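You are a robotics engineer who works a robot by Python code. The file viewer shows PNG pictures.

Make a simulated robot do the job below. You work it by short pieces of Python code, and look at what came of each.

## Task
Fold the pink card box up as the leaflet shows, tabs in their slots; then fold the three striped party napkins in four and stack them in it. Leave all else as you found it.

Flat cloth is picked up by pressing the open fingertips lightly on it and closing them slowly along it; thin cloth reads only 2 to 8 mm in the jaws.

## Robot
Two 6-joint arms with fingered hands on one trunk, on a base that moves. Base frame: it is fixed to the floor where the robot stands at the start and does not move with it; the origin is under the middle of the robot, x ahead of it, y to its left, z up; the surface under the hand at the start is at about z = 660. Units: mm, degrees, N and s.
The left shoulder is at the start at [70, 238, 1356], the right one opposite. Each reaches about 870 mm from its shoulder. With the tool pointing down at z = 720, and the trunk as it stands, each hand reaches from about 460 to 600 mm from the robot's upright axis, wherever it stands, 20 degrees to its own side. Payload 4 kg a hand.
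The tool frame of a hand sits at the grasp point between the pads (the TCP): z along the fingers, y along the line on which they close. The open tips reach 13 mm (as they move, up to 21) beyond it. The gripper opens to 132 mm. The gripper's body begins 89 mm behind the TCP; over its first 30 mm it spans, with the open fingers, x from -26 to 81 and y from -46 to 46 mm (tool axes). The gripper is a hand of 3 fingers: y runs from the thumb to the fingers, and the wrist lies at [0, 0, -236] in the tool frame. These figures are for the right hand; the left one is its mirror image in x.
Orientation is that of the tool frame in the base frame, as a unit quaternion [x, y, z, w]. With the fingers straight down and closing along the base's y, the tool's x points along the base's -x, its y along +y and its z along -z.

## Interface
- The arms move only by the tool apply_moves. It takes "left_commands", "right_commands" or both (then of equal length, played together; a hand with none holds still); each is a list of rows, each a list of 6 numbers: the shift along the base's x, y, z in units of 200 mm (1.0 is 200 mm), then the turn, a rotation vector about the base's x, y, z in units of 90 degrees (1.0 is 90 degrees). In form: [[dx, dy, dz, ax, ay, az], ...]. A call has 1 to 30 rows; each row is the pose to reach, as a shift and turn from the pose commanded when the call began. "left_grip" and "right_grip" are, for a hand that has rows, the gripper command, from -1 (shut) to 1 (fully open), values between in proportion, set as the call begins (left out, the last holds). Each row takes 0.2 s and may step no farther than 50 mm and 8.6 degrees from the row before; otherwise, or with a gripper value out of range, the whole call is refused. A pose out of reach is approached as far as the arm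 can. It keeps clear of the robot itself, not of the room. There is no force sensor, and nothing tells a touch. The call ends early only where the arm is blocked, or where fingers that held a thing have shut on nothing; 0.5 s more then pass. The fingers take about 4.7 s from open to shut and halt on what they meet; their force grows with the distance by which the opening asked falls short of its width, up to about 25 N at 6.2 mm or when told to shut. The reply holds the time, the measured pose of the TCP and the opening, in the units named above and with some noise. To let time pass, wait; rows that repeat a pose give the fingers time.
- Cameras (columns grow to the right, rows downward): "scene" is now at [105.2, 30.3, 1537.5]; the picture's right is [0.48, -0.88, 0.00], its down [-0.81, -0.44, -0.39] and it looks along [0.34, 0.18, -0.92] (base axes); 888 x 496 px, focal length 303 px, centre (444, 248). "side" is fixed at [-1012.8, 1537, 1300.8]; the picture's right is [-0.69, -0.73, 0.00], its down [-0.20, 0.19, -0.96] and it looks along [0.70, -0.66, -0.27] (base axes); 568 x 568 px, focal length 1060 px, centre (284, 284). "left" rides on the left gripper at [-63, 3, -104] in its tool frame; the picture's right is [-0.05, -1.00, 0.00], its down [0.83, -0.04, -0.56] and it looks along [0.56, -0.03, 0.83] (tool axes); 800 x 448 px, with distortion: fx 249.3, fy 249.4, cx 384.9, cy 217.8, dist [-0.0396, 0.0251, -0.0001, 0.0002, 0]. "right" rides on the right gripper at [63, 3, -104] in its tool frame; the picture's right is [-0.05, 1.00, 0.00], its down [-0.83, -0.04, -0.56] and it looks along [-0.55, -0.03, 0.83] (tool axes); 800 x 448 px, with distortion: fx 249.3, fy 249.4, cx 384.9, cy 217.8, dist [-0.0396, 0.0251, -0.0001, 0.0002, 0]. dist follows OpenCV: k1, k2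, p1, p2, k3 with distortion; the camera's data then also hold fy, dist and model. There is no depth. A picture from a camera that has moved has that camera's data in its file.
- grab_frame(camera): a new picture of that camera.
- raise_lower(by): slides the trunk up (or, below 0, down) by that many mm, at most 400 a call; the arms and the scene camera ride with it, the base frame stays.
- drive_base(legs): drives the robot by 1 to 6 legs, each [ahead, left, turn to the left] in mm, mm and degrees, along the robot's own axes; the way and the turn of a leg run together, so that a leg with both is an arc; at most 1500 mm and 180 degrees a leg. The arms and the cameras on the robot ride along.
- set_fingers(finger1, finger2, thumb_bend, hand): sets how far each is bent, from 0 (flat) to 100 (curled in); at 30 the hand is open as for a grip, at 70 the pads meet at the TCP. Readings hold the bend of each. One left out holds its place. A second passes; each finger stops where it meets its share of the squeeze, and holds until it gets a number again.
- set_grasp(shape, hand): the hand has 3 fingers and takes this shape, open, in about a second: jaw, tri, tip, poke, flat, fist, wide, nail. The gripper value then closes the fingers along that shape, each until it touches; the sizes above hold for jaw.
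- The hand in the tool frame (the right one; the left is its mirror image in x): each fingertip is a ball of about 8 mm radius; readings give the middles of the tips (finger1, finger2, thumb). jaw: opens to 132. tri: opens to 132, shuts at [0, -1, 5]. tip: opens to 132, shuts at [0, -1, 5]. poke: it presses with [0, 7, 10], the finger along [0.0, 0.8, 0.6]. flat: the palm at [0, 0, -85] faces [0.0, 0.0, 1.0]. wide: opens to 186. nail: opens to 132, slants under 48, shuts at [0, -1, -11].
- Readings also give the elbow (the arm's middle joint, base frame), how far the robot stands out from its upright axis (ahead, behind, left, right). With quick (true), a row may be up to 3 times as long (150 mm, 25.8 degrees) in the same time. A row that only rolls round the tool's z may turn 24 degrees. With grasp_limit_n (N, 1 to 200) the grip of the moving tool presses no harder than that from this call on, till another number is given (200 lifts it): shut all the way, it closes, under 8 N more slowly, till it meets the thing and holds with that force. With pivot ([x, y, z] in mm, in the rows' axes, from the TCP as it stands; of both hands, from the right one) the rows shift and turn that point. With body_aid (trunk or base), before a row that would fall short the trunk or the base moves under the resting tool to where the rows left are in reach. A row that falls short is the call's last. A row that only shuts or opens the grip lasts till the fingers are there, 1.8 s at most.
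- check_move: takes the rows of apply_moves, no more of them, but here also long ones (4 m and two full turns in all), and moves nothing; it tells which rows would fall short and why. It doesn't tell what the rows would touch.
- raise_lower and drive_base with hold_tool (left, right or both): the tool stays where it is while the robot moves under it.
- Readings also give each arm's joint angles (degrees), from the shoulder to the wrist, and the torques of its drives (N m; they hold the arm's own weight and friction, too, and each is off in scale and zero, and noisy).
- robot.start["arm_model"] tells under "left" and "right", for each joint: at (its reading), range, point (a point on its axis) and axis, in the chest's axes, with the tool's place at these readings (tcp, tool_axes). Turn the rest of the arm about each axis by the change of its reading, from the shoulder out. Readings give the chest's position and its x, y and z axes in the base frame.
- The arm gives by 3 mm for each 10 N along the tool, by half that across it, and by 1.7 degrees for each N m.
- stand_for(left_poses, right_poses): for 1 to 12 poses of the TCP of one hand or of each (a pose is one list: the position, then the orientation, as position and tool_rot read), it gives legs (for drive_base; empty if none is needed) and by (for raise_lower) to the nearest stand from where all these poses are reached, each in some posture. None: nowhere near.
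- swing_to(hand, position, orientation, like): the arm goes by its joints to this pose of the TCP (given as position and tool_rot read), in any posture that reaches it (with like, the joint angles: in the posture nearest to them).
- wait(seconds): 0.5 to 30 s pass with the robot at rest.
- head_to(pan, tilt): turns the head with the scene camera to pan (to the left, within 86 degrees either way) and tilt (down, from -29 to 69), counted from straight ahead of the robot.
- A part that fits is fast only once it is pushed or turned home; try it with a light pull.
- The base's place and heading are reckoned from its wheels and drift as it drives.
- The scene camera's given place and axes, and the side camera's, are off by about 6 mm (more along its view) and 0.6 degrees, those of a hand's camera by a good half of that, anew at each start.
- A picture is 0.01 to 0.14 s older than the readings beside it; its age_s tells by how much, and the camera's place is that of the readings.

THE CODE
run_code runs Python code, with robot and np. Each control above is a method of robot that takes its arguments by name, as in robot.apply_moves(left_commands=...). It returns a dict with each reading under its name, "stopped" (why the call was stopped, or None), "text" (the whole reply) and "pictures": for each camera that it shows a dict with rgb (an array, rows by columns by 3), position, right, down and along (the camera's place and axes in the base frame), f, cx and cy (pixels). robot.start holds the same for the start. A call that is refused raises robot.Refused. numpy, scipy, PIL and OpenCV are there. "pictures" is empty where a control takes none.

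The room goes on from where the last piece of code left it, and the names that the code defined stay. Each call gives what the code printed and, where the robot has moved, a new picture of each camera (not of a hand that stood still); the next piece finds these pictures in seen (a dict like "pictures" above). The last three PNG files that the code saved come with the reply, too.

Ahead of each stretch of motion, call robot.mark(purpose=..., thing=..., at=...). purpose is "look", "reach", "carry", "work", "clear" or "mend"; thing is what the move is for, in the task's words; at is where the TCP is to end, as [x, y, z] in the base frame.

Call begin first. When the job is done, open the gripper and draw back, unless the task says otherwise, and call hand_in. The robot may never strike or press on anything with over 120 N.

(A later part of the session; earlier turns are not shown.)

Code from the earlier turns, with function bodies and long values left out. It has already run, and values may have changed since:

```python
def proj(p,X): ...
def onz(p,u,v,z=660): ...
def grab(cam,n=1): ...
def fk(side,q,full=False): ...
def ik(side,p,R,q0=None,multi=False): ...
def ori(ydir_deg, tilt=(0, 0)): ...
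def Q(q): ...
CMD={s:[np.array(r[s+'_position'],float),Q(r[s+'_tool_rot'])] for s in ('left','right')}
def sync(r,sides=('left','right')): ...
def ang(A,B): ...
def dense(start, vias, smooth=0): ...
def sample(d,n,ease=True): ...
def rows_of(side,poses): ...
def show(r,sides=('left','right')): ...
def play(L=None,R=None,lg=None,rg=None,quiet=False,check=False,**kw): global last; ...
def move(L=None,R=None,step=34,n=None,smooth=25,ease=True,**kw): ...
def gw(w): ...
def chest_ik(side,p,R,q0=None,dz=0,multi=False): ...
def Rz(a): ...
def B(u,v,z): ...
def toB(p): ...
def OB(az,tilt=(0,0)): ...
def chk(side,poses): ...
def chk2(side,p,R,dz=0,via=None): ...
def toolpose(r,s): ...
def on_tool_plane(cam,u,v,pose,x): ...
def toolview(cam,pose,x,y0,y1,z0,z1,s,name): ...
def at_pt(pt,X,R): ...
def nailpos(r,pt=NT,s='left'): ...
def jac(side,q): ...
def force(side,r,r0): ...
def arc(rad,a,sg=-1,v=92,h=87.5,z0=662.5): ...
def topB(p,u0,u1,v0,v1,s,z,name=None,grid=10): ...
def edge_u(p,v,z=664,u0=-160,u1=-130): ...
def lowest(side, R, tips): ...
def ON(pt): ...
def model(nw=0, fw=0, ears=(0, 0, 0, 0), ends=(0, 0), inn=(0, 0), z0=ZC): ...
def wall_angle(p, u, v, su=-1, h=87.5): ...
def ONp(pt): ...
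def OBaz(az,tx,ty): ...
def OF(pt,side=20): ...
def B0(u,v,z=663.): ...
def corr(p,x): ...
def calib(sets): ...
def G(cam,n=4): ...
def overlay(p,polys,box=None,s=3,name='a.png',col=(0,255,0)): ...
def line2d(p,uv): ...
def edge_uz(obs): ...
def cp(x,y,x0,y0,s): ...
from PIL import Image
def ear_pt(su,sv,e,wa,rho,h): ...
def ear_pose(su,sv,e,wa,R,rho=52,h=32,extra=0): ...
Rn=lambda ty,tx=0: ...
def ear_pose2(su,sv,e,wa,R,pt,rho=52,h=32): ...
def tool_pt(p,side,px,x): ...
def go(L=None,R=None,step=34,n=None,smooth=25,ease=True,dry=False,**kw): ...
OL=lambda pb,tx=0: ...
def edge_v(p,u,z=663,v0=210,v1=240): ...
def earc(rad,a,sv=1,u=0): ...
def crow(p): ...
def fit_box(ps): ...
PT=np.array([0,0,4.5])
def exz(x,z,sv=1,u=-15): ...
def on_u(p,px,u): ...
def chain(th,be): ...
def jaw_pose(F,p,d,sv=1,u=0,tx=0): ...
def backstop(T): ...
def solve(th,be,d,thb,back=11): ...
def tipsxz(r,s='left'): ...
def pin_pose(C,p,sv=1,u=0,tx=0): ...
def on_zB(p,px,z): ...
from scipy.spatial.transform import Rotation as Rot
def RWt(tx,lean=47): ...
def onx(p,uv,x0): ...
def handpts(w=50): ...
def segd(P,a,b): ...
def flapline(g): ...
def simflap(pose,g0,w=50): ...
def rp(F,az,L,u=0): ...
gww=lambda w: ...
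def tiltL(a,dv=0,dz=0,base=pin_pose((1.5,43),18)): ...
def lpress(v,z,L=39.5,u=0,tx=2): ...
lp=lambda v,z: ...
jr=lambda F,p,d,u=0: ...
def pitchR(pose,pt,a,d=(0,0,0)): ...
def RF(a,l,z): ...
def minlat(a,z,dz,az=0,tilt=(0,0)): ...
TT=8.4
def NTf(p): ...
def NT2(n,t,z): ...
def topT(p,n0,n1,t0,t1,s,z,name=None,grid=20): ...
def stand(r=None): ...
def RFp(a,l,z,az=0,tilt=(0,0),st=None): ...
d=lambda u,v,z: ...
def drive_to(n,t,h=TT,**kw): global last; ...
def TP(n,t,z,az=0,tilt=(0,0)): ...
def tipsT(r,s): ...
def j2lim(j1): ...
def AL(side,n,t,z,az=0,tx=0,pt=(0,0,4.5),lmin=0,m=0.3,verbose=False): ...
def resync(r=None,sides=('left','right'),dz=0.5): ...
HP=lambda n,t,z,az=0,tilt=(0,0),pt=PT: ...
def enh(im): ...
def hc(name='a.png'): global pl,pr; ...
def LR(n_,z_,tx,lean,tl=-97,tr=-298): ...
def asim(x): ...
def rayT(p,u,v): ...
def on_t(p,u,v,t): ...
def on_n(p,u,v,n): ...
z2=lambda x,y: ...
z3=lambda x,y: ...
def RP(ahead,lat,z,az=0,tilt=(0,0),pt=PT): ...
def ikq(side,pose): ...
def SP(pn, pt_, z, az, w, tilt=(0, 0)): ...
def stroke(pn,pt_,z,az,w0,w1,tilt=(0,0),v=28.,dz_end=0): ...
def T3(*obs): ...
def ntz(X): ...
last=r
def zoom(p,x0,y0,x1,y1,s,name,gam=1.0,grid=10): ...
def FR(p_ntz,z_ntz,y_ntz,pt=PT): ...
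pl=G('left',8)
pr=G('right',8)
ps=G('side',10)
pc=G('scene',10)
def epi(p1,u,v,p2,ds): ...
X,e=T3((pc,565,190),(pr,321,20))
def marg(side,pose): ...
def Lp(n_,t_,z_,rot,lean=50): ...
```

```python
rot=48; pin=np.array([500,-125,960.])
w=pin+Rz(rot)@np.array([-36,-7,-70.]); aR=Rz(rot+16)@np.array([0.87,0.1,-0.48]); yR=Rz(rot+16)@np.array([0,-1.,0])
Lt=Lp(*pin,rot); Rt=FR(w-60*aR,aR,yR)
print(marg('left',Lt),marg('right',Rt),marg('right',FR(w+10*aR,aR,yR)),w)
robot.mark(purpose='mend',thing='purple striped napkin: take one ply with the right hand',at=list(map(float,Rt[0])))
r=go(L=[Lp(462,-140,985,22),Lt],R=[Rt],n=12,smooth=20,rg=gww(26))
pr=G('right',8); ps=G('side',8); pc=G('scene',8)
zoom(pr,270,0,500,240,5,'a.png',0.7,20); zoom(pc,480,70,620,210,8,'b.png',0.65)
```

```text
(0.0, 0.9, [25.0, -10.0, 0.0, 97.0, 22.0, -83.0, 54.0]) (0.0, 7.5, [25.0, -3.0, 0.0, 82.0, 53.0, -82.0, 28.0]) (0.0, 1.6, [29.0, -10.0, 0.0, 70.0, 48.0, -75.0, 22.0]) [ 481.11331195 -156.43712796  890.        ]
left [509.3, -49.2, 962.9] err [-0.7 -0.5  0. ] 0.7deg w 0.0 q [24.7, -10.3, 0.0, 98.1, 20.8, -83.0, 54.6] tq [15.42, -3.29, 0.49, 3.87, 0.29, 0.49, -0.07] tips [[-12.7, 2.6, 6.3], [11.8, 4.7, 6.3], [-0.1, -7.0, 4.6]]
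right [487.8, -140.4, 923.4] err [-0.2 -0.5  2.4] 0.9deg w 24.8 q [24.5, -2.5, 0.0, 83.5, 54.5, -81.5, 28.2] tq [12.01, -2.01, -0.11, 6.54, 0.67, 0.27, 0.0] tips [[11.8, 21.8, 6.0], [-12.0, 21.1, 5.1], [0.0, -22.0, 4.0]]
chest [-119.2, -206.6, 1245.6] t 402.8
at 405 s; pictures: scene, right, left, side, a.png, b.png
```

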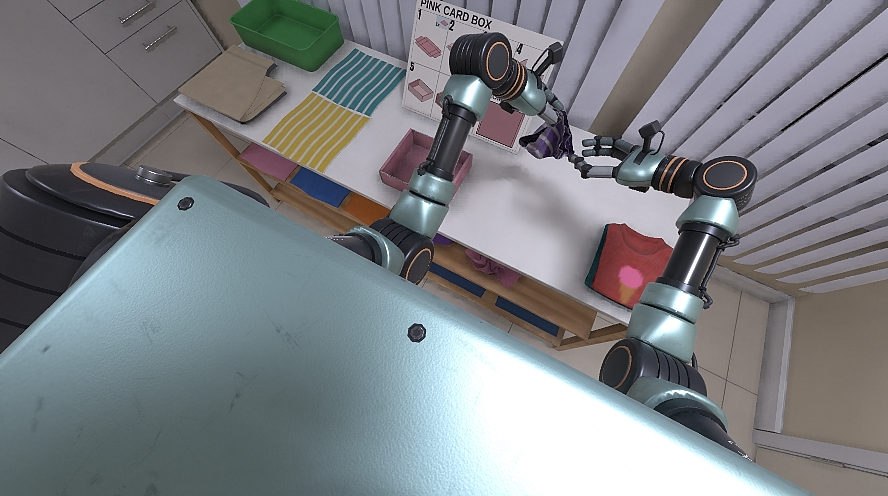

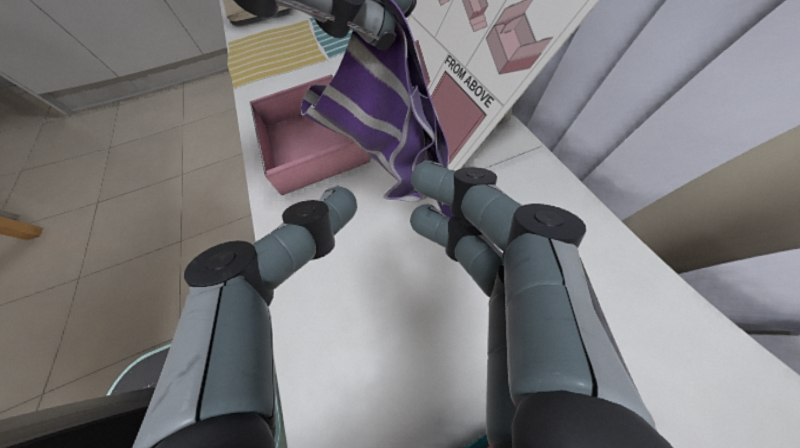

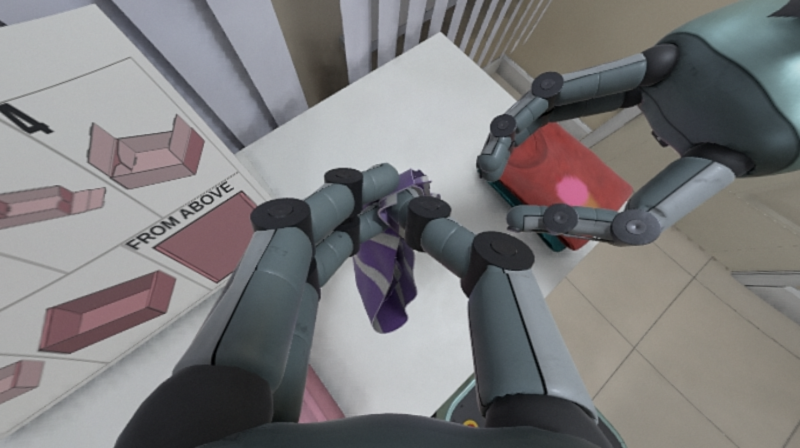

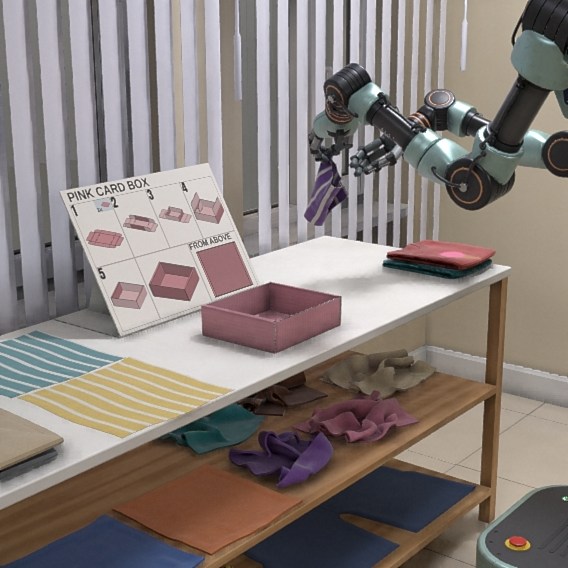

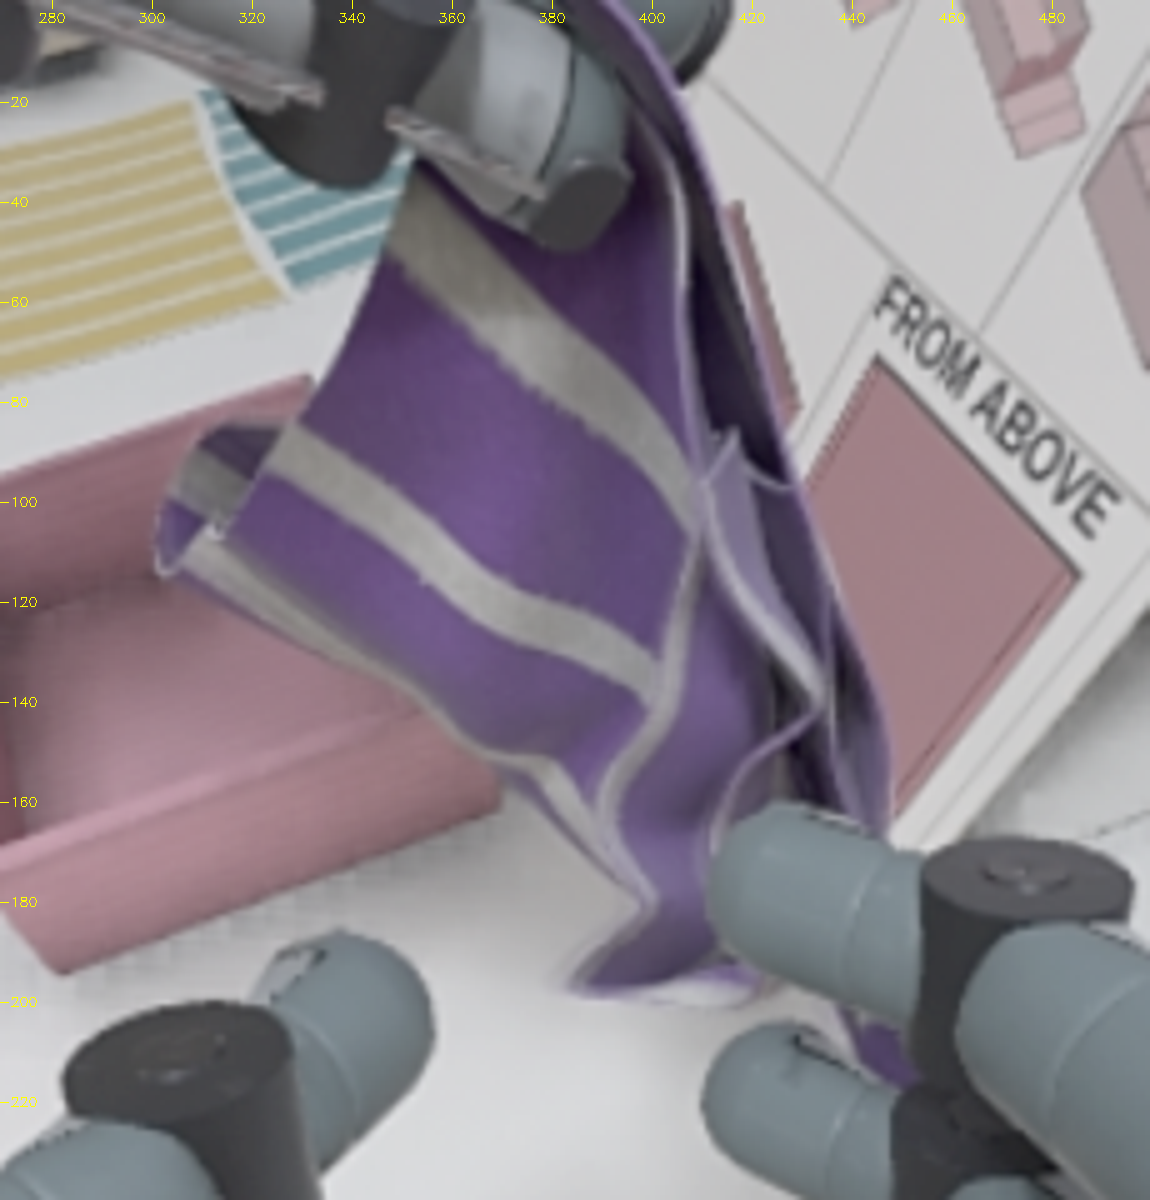

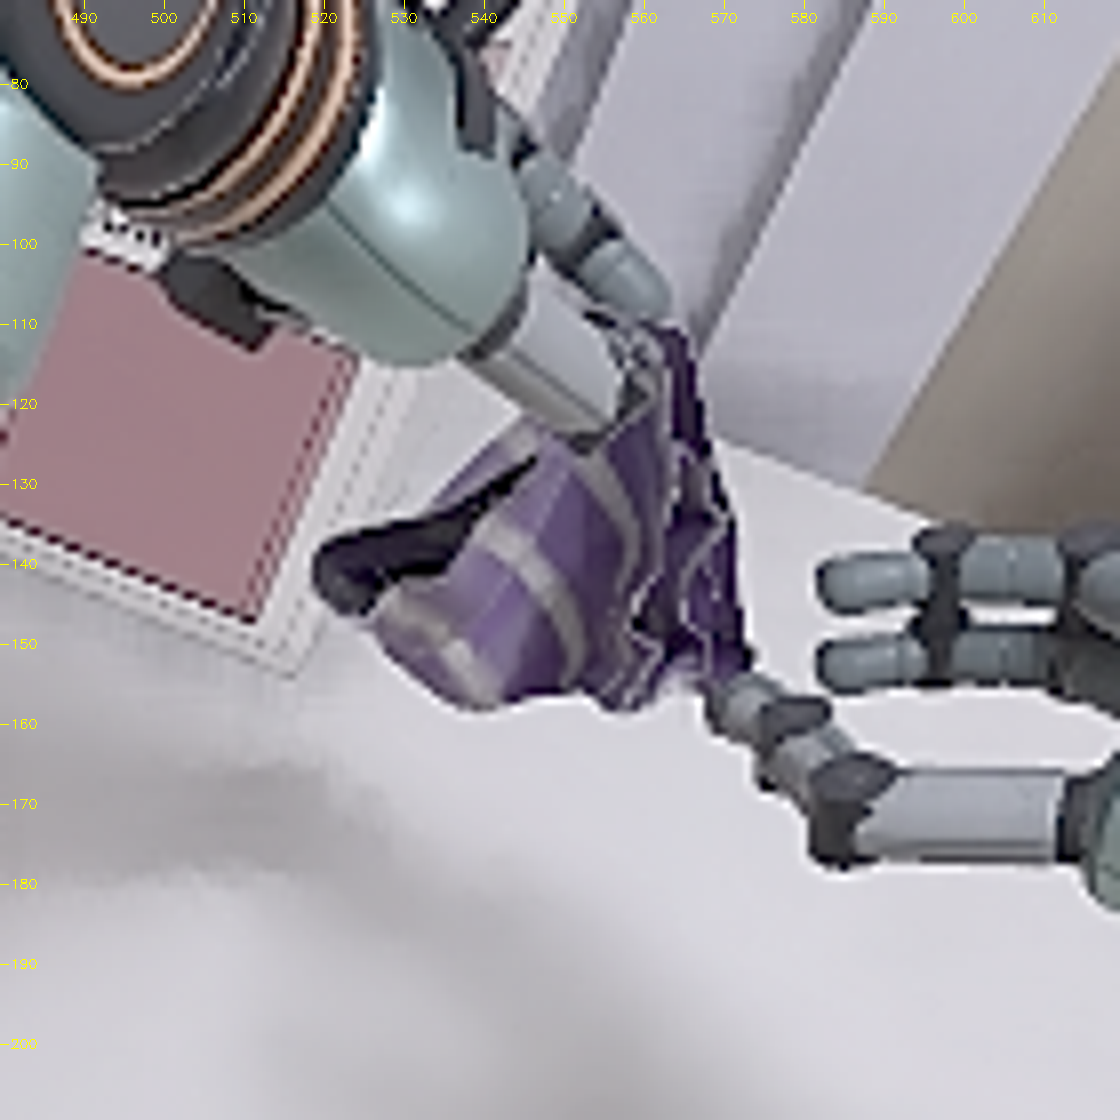

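```python
P,R=toolpose(last,'right')
for nm,obs in [('apex',[(pr,391,163),(pc,558,148)]),('e140',[(pr,402,140),(pc,561.5,142.5)]),('e181',[(pr,400,181),(pc,561.5,150.5)]),('e197',[(pr,385,197),(pc,555.5,157)]),('BR',[(pr,434,138),(pc,569.5,135.5)]),('BR160',[(pr,415,160),(pc,564.5,144)]),('BRc',[(pr,411,95),(pc,563.5,126)])]:
    X,e=T3(*obs); print(nm,ntz(X),np.round(e,1).tolist(),(R.T@(X-P)).round(1),np.round(proj(ps,X),1))
zoom(ps,295,140,375,235,12,'a.png',0.65);
```

```text
apex [ 486.  -160.2  892.5] [[0.3, -1.1], [0.0, 0.4]] [-1.2  5.6 63.1] [342.5 184.1]
e140 [ 493.6 -160.3  906.8] [[-1.3, 3.3], [0.1, -1.1]] [12.9 12.2 58.6] [339.6 177.1]
e181 [ 488.4 -170.6  885.3] [[0.9, -3.3], [0.2, 1.1]] [-11.5  11.9  58.6] [344.3 186.7]
e197 [ 477.3 -166.7  870.1] [[1.2, -5.6], [0.5, 1.9]] [-25.5   0.8  65.7] [347.5 194.5]
BR [ 512.4 -170.   911.6] [[0.1, -0.3], [-0.0, 0.1]] [16.9 33.  54. ] [335.  173.3]
BR160 [ 500.1 -168.8  896.4] [[0.2, -0.5], [0.0, 0.2]] [ 1.5 21.8 58.4] [339.3 181.1]
BRc [ 506.7 -149.9  932.6] [[1.2, -2.5], [-0.2, 0.8]] [42.8 19.6 59.1] [331.8 165.1]
at 405 s; pictures: a.png
```

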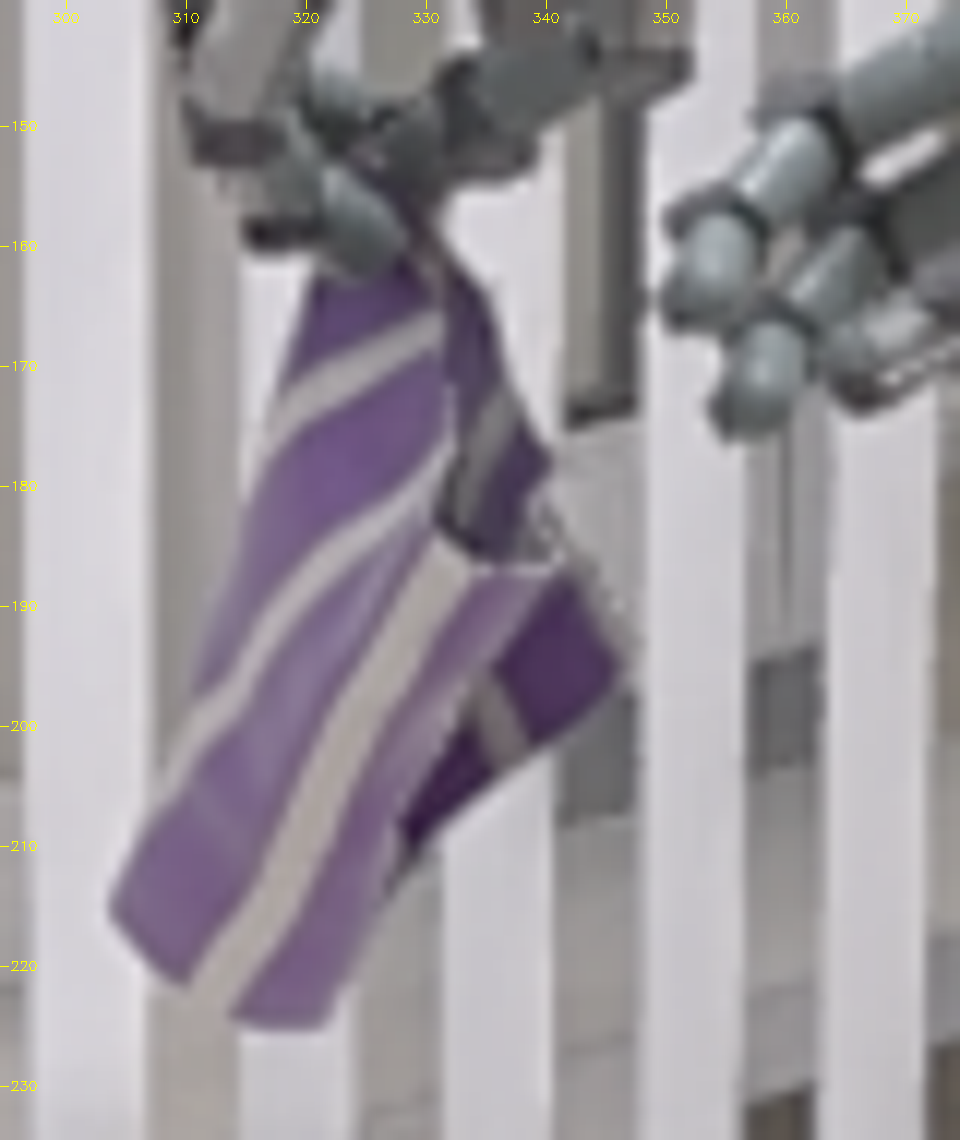

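```python
def rotv(ax,deg): return Rot.from_rotvec(np.array(ax,float)*np.radians(deg)).as_matrix()
Pc,Rc=CMD['right']; P,R=toolpose(last,'right')
Rn=Rc@rotv([1,0,0],-12)@rotv([0,0,1],18)
fm=np.array([0,16.5,5.2])
def at_f(loc): # finger middle to this place of the old tool frame
    X=Pc+Rc@np.array(loc,float); return (X-Rn@fm,Rn)
pre=at_f([11.75,15.5,46]); print(marg('right',pre),marg('right',at_f([11.75,21,73])))
robot.mark(purpose='mend',thing='purple striped napkin: take one ply with the right hand',at=list(map(float,pre[0])))
r=go(R=[pre],n=5,rg=gww(16))
pr=G('right',8); pc=G('scene',8); pl=G('left',6)
zoom(pr,310,60,480,280,5,'a.png',0.7,20); zoom(pc,520,100,600,180,12,'b.png',0.65); zoom(pl,380,120,520,260,7,'c.png',0.7,20);
```

```text
(0.0, -3.8, [20.0, -14.0, 0.0, 87.0, 37.0, -71.0, 48.0]) (0.0, -5.4, [22.0, -15.0, 0.0, 81.0, 36.0, -67.0, 45.0])
Traceback (most recent call last):
  File "code218", line 9, in <module>
    r=go(R=[pre],n=5,rg=gww(16))
  File "code76", line 11, in go
    if 'short' in t: raise RuntimeError('not moved: '+t.split('\n')[0])
                     ^^^^^^^^^^^^^^^^^^^^^^^^^^^^^^^^^^^^^^^^^^^^^^^^^^
RuntimeError: not moved: right hand would fall short: row 4, 5 (row 4: the arm would meet the robot's body; short by 5.0 mm and 2.0 degrees; the last pose is in reach with the trunk moved by 150.0 mm; with body_aid the robot looks for a place from which the rows are in reach)
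at 405 s; pictures: scene, side
```

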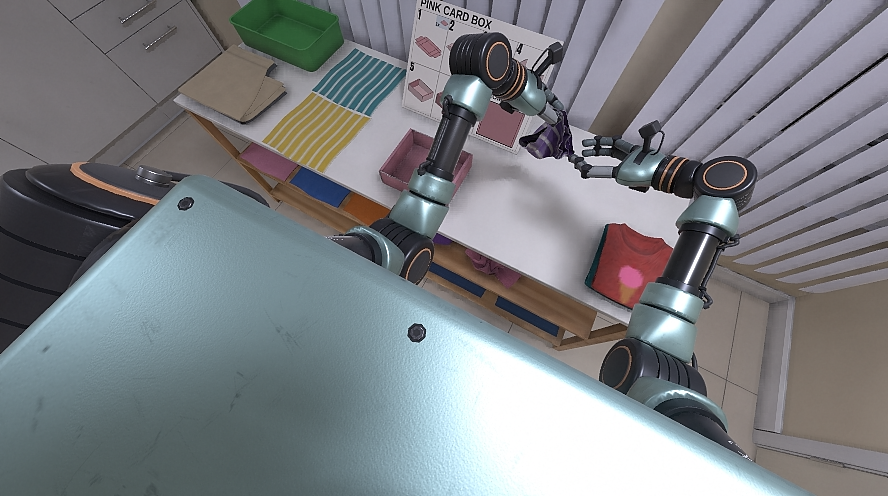

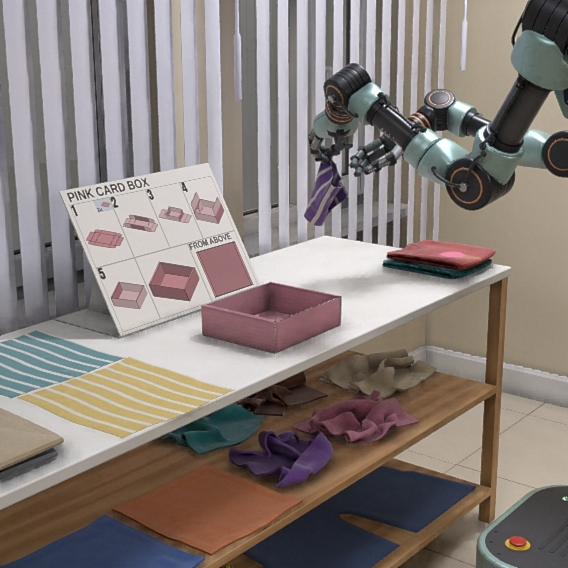

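```python
for yaw in (-4,0,4):
  for pit in (-15,0,15):
    Rn=Rc@rotv([1,0,0],yaw)@rotv([0,1,0],pit)@rotv([0,0,1],18)
    print(yaw,pit,marg('right',at_f([11.75,21,73])),marg('right',at_f([11.75,29,73]))[1])
```

```text
-4 -15 (0.0, -3.1, [33.0, -16.0, 0.0, 73.0, 26.0, -82.0, 51.0]) -1.8
-4 0 (0.0, -0.5, [28.0, -12.0, 0.0, 74.0, 44.0, -73.0, 43.0]) 0.6
-4 15 (0.0, 2.1, [25.0, -8.0, 0.0, 68.0, 65.0, -64.0, 29.0]) 3.1
0 -15 (0.0, -0.4, [36.0, -14.0, 0.0, 68.0, 30.0, -84.0, 49.0]) 0.8
0 0 (0.0, 1.9, [31.0, -10.0, 0.0, 69.0, 48.0, -75.0, 42.0]) 3.1
0 15 (0.0, 4.2, [28.0, -7.0, 0.0, 64.0, 68.0, -68.0, 29.0]) 5.1
4 -15 (0.0, 2.1, [39.0, -13.0, 0.0, 63.0, 33.0, -86.0, 47.0]) 3.3
4 0 (0.0, 4.4, [34.0, -9.0, 0.0, 64.0, 51.0, -78.0, 40.0]) 5.5
4 15 (0.0, 6.3, [31.0, -6.0, 0.0, 59.0, 71.0, -71.0, 27.0]) 7.4
at 405 s; pictures: none, as the robot has not moved
```

```python
Rn=Rc@rotv([1,0,0],-1)@rotv([0,1,0],5)@rotv([0,0,1],18)
pre=at_f([11.75,16.5,46])
robot.mark(purpose='mend',thing='purple striped napkin: take one ply with the right hand',at=list(map(float,pre[0])))
r=go(R=[pre],n=5,rg=gww(16))
pr=G('right',8); pc=G('scene',8); pl=G('left',6)
zoom(pr,310,60,480,280,5,'a.png',0.7,20); zoom(pc,520,100,600,180,12,'b.png',0.65); zoom(pl,380,120,520,260,7,'c.png',0.7,20);
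```

```text
right [497.9, -98.1, 917.9] err [ 0.  -0.6  2.2] 0.7deg w 15.9 q [25.4, -7.1, 0.0, 77.6, 54.4, -74.8, 41.6] tq [11.83, -2.8, -0.03, 6.72, 0.67, 0.36, -0.1] tips [[12.2, 15.9, 5.1], [-12.3, 16.1, 4.5], [-0.5, -16.9, 3.7]]
chest [-118.8, -206.7, 1245.6] t 406.1
at 406 s; pictures: scene, right, side, a.png, b.png, c.png
```

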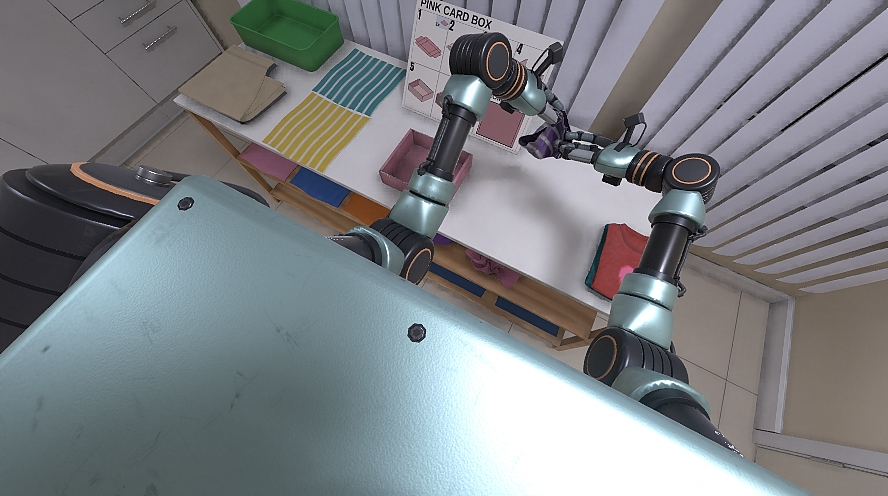

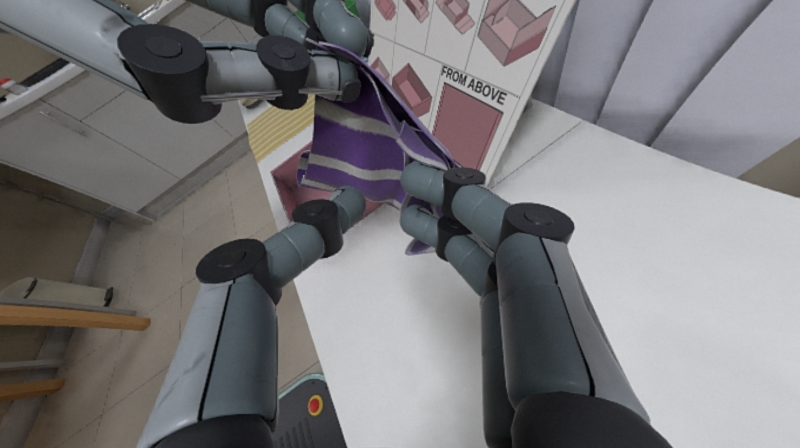

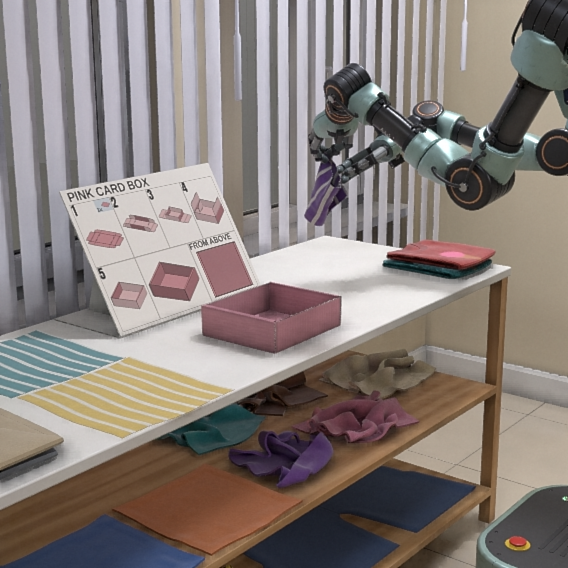

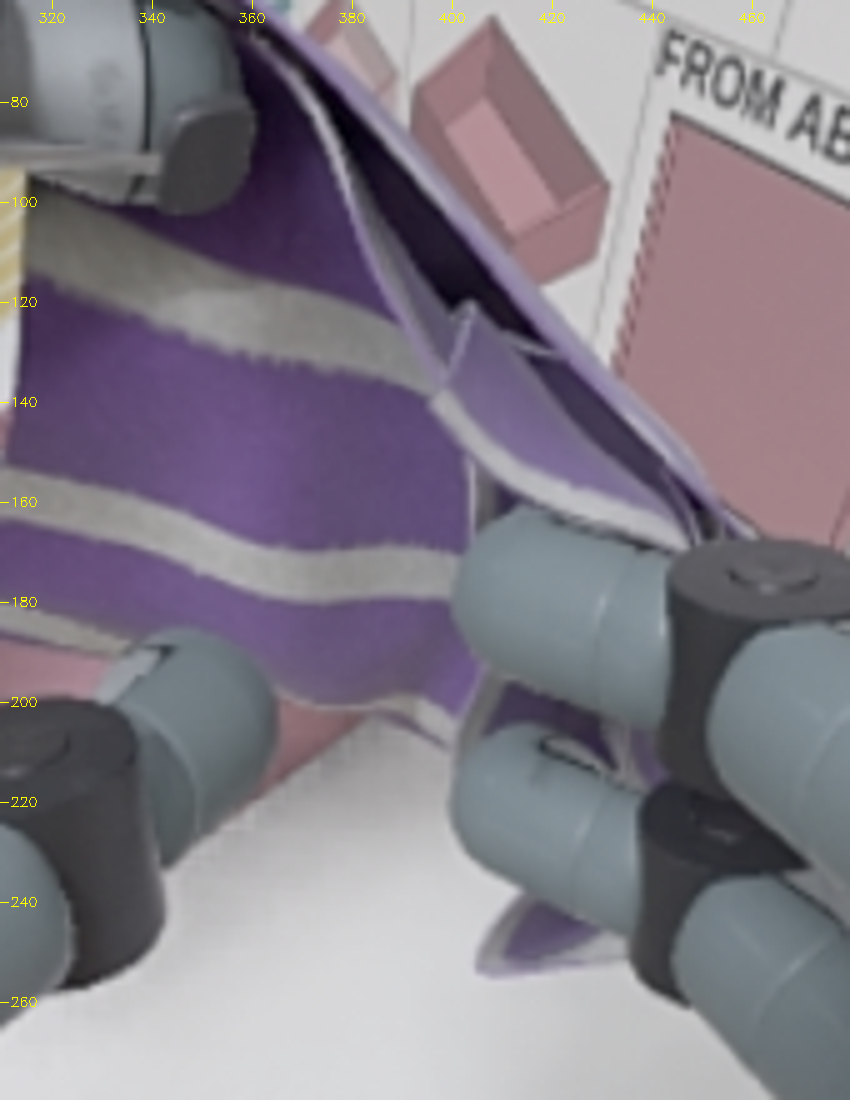

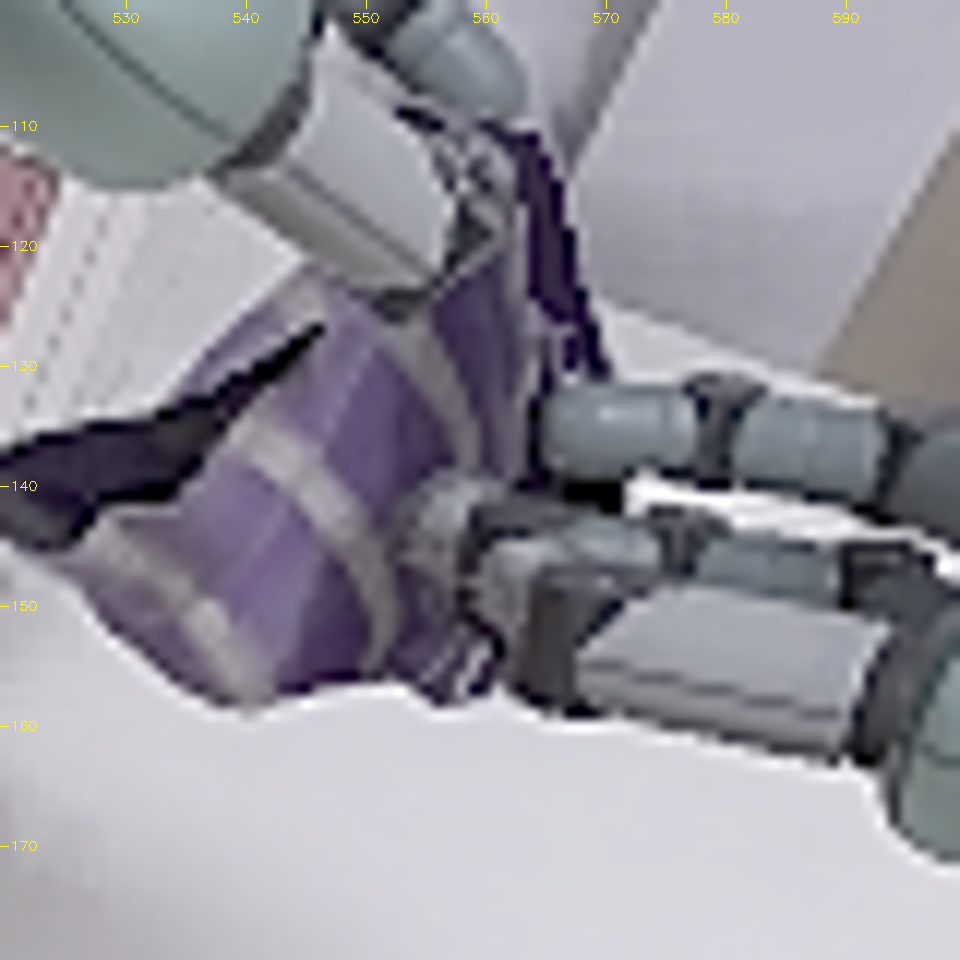

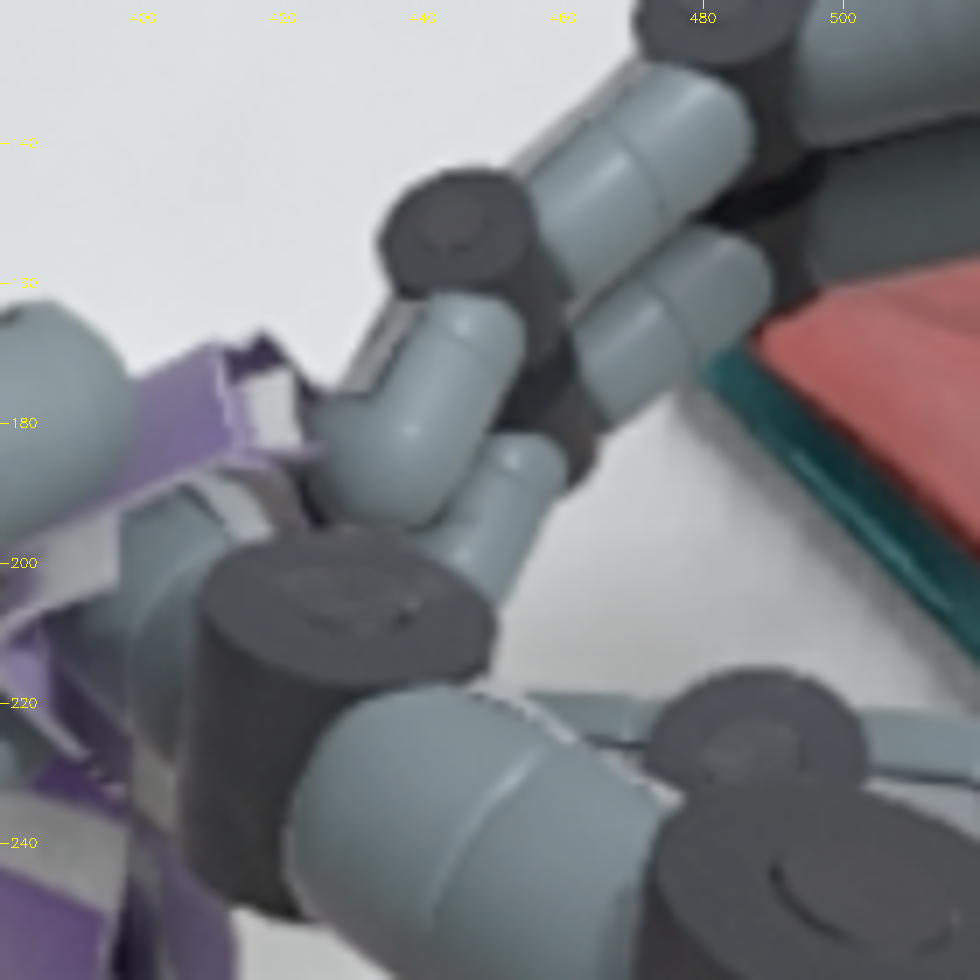

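```python
Rr=[at_f(p) for p in ([10,19,51],[9.5,19.5,57],[9.5,21,63],[9.5,22.5,69],[9.5,24,74])]
robot.mark(purpose='mend',thing='purple striped napkin: take one ply with the right hand',at=list(map(float,Rr[-1][0])))
r=play(R=Rr)
pr=G('right',8); pc=G('scene',8); pl=G('left',6)
zoom(pr,310,60,480,280,5,'a.png',0.7,20); zoom(pc,520,100,600,180,12,'b.png',0.65);
```

```text
right [509.7, -76.4, 902.3] err [ 0.1 -0.3  2.4] 0.8deg w 15.9 q [28.4, -8.9, 0.0, 69.6, 54.3, -71.2, 38.2] tq [12.91, -3.15, 0.11, 6.62, 0.8, 0.31, -0.08] tips [[12.2, 15.9, 5.1], [-12.3, 16.1, 4.5], [-0.5, -16.9, 3.7]]
chest [-118.9, -206.5, 1245.6] t 407.9
at 408 s; pictures: scene, right, side, a.png, b.png
```

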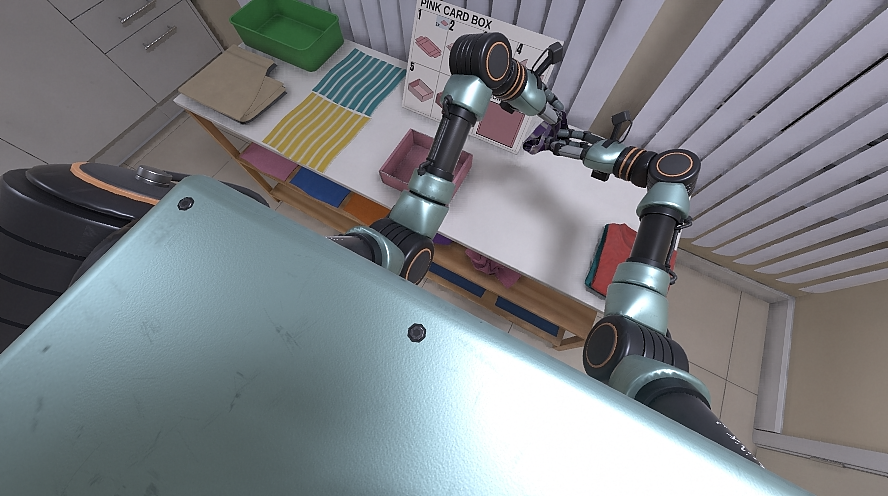

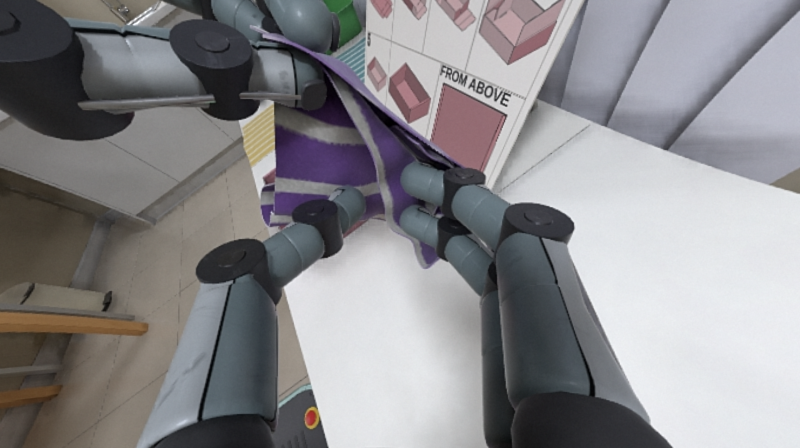

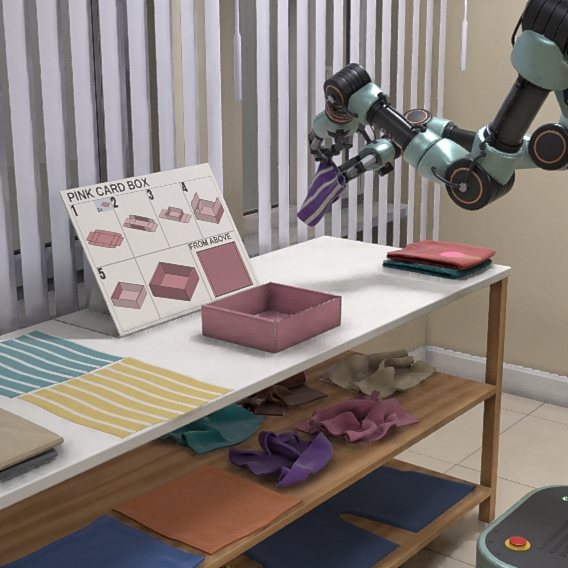

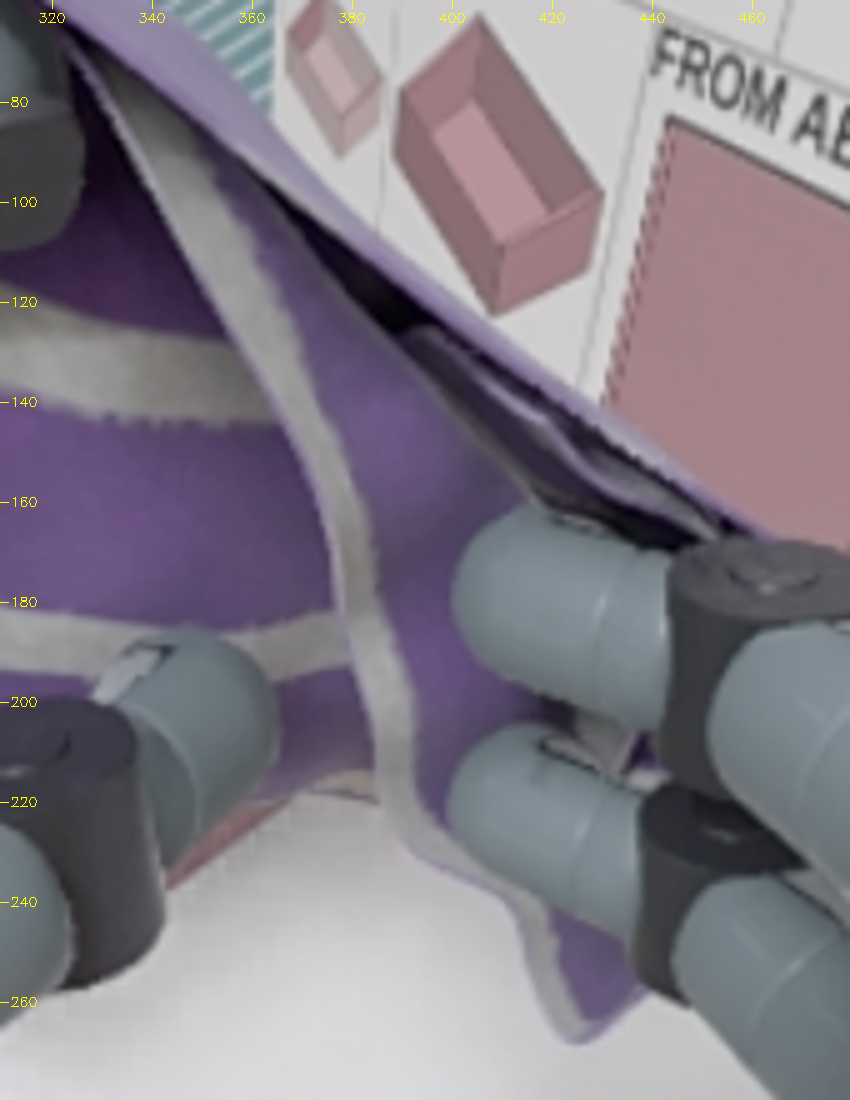

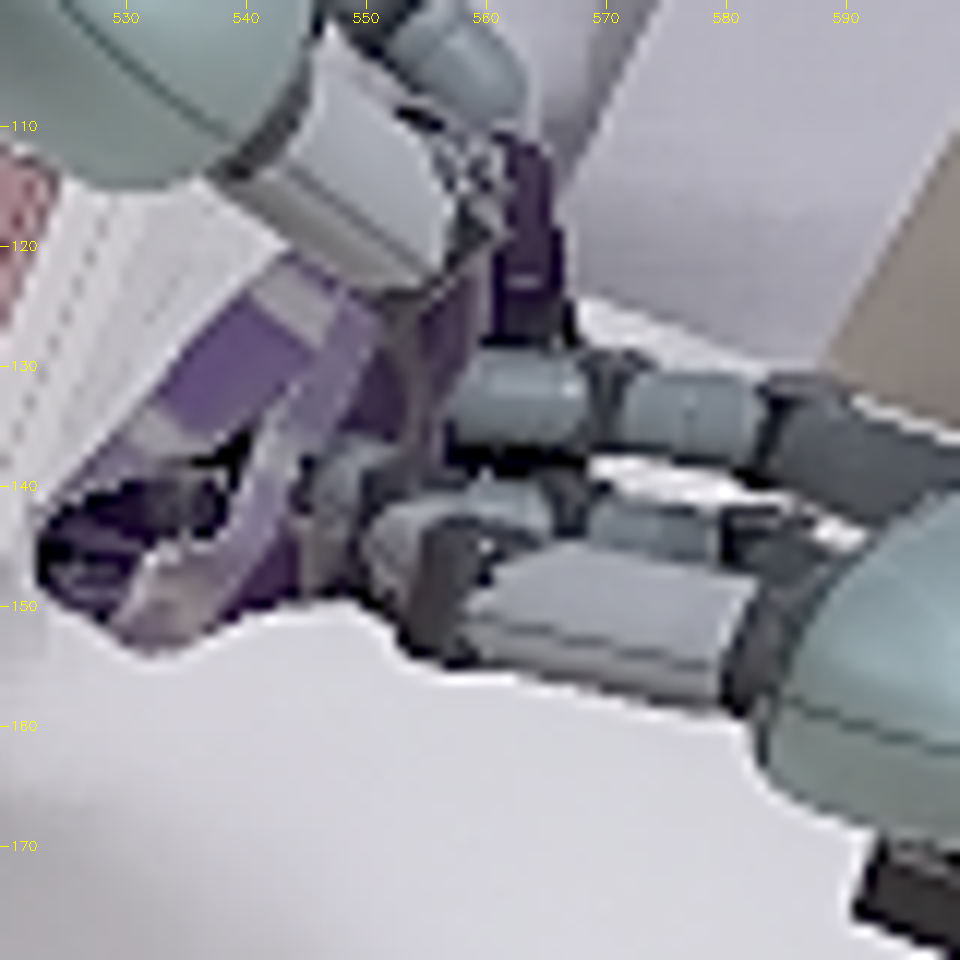

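```python
import cv2
def ray_cam(p,u,v):
    X=np.array(onz(p,u,v,700.0)); o=np.array(p['position']); d=X-o; d/=np.linalg.norm(d)
    if d@np.array(p['along'])<0: d=-d
    return o,d
P,R=toolpose(last,'right')
ps=G('side',10); pl=G('left',8); pc=G('scene',12)
im=zoom(pc,535,110,585,160,20,None,0.6); im2=zoom(pl,380,160,500,280,8,None,0.7)
for (u,v),col in [((360,135),(255,0,0)),((376,170),(0,255,0)),((384,205),(0,200,255))]:
    o,d=ray_cam(pr,u,v); ol=R.T@(o-P); dl=R.T@d
    for z in (-10,0,10,20):
        Xl=ol+dl*(z-ol[2])/dl[2]; X=P+R@Xl; a=proj(pc,X); b=proj(pl,X)
        q=(int((a[0]-535+0.5)*20),int((a[1]-110+0.5)*20)); cv2.circle(im,q,4,col,1); cv2.putText(im,str(z),(q[0]+4,q[1]-4),0,0.4,col,1)
        q=(int((b[0]-380+0.5)*8),int((b[1]-160+0.5)*8)); cv2.circle(im2,q,4,col,1); cv2.putText(im2,str(z),(q[0]+4,q[1]-4),0,0.4,col,1)
        if z==10: print((u,v),Xl.round(1))
Image.fromarray(im).save('a.png'); Image.fromarray(im2).save('b.png')
```

```text
(360, 135) [33.  -8.5 10. ]
(376, 170) [15.9 -2.6 10. ]
(384, 205) [-4.   0.2 10. ]
at 408 s; pictures: a.png, b.png
```

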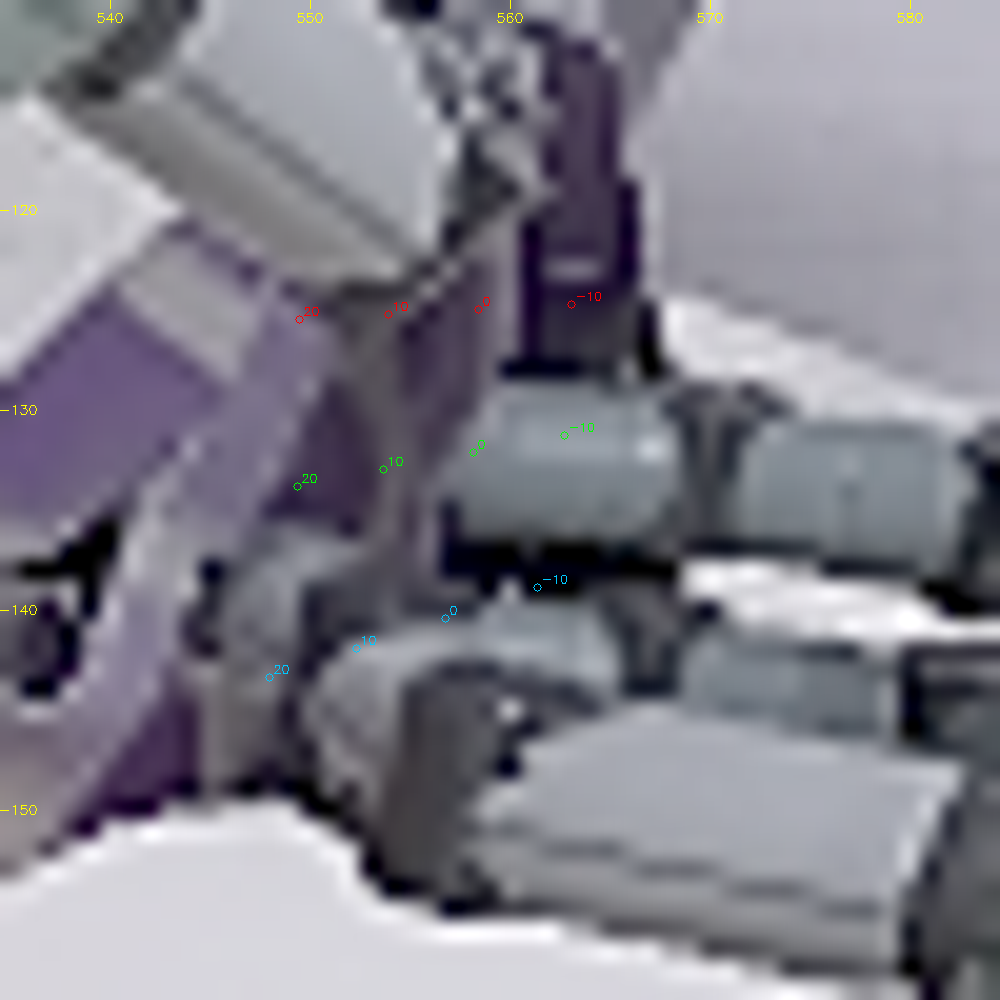

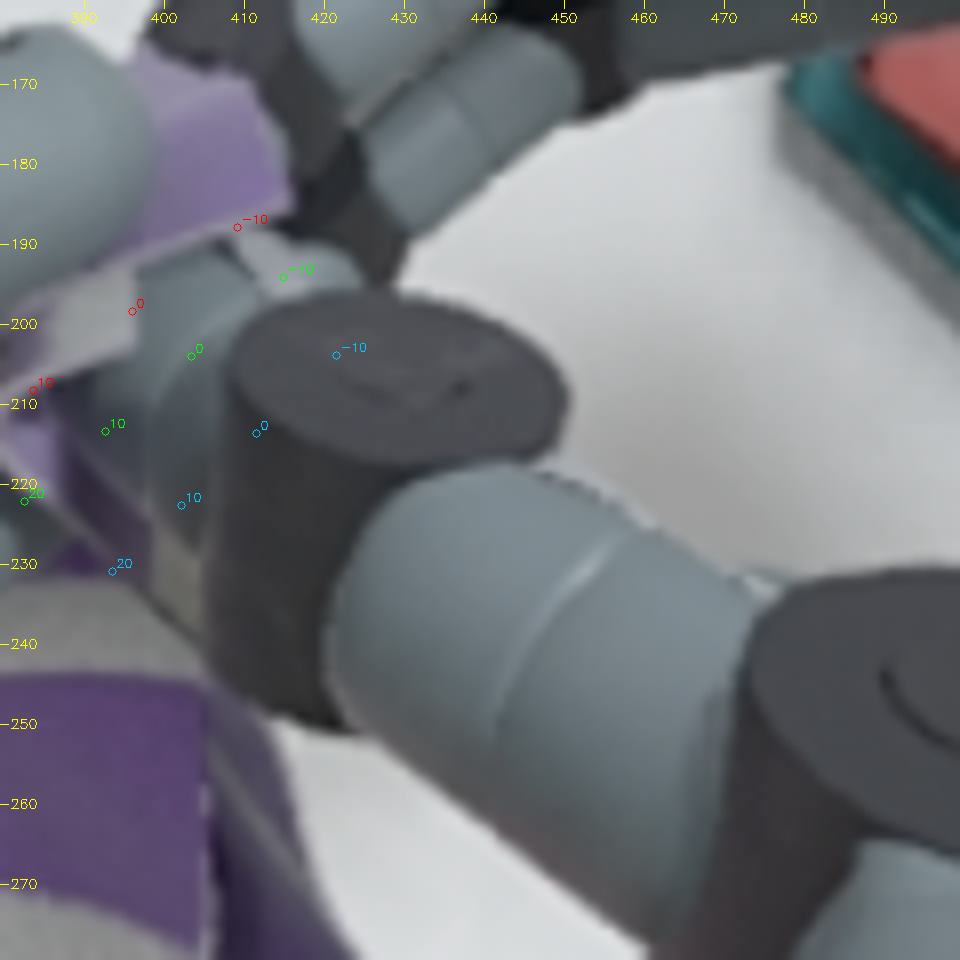

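```python
Rr=[at_f(p) for p in ([11,25,78],[12,26,82])]
r=play(R=Rr)
pa=G('right',4)
Rr=[at_f(p) for p in ([12,27,83],[12,28.5,83.5],[12,30,84],[12,31,84],[12,31,84],[12,31,84])]
r=play(R=Rr,rg=-1,grasp_limit_n=15)
pr=G('right',8); pc=G('scene',8)
Image.fromarray(np.hstack([zoom(pa,310,60,470,290,4,None,0.7,20),zoom(pr,310,60,470,290,4,None,0.7,20)])).save('a.png'); zoom(pc,510,100,600,180,12,'b.png',0.65);
```

```text
right [513.0, -68.7, 900.7] err [-0.2 -0.2  2.5] 0.8deg w 15.9 q [29.4, -9.6, 0.0, 67.5, 54.0, -70.2, 37.5] tq [12.4, -3.23, -0.08, 6.65, 0.73, 0.24, 0.02] tips [[12.2, 15.9, 5.1], [-12.3, 16.1, 4.5], [-0.5, -16.9, 3.7]]
chest [-118.9, -206.5, 1245.6] t 408.9
right [518.5, -68.7, 899.8] err [ 0.  -0.8  2.8] 0.8deg w 0.0 q [30.6, -9.3, 0.0, 65.6, 54.4, -69.7, 36.9] tq [12.09, -3.41, -0.07, 5.86, 0.47, 0.21, -0.05] tips [[12.0, 4.0, 6.2], [-11.8, 1.9, 6.2], [0.1, -5.5, 5.0]]
chest [-118.9, -206.9, 1245.6] t 410.9
at 422 s; pictures: scene, right, side, a.png, b.png
```

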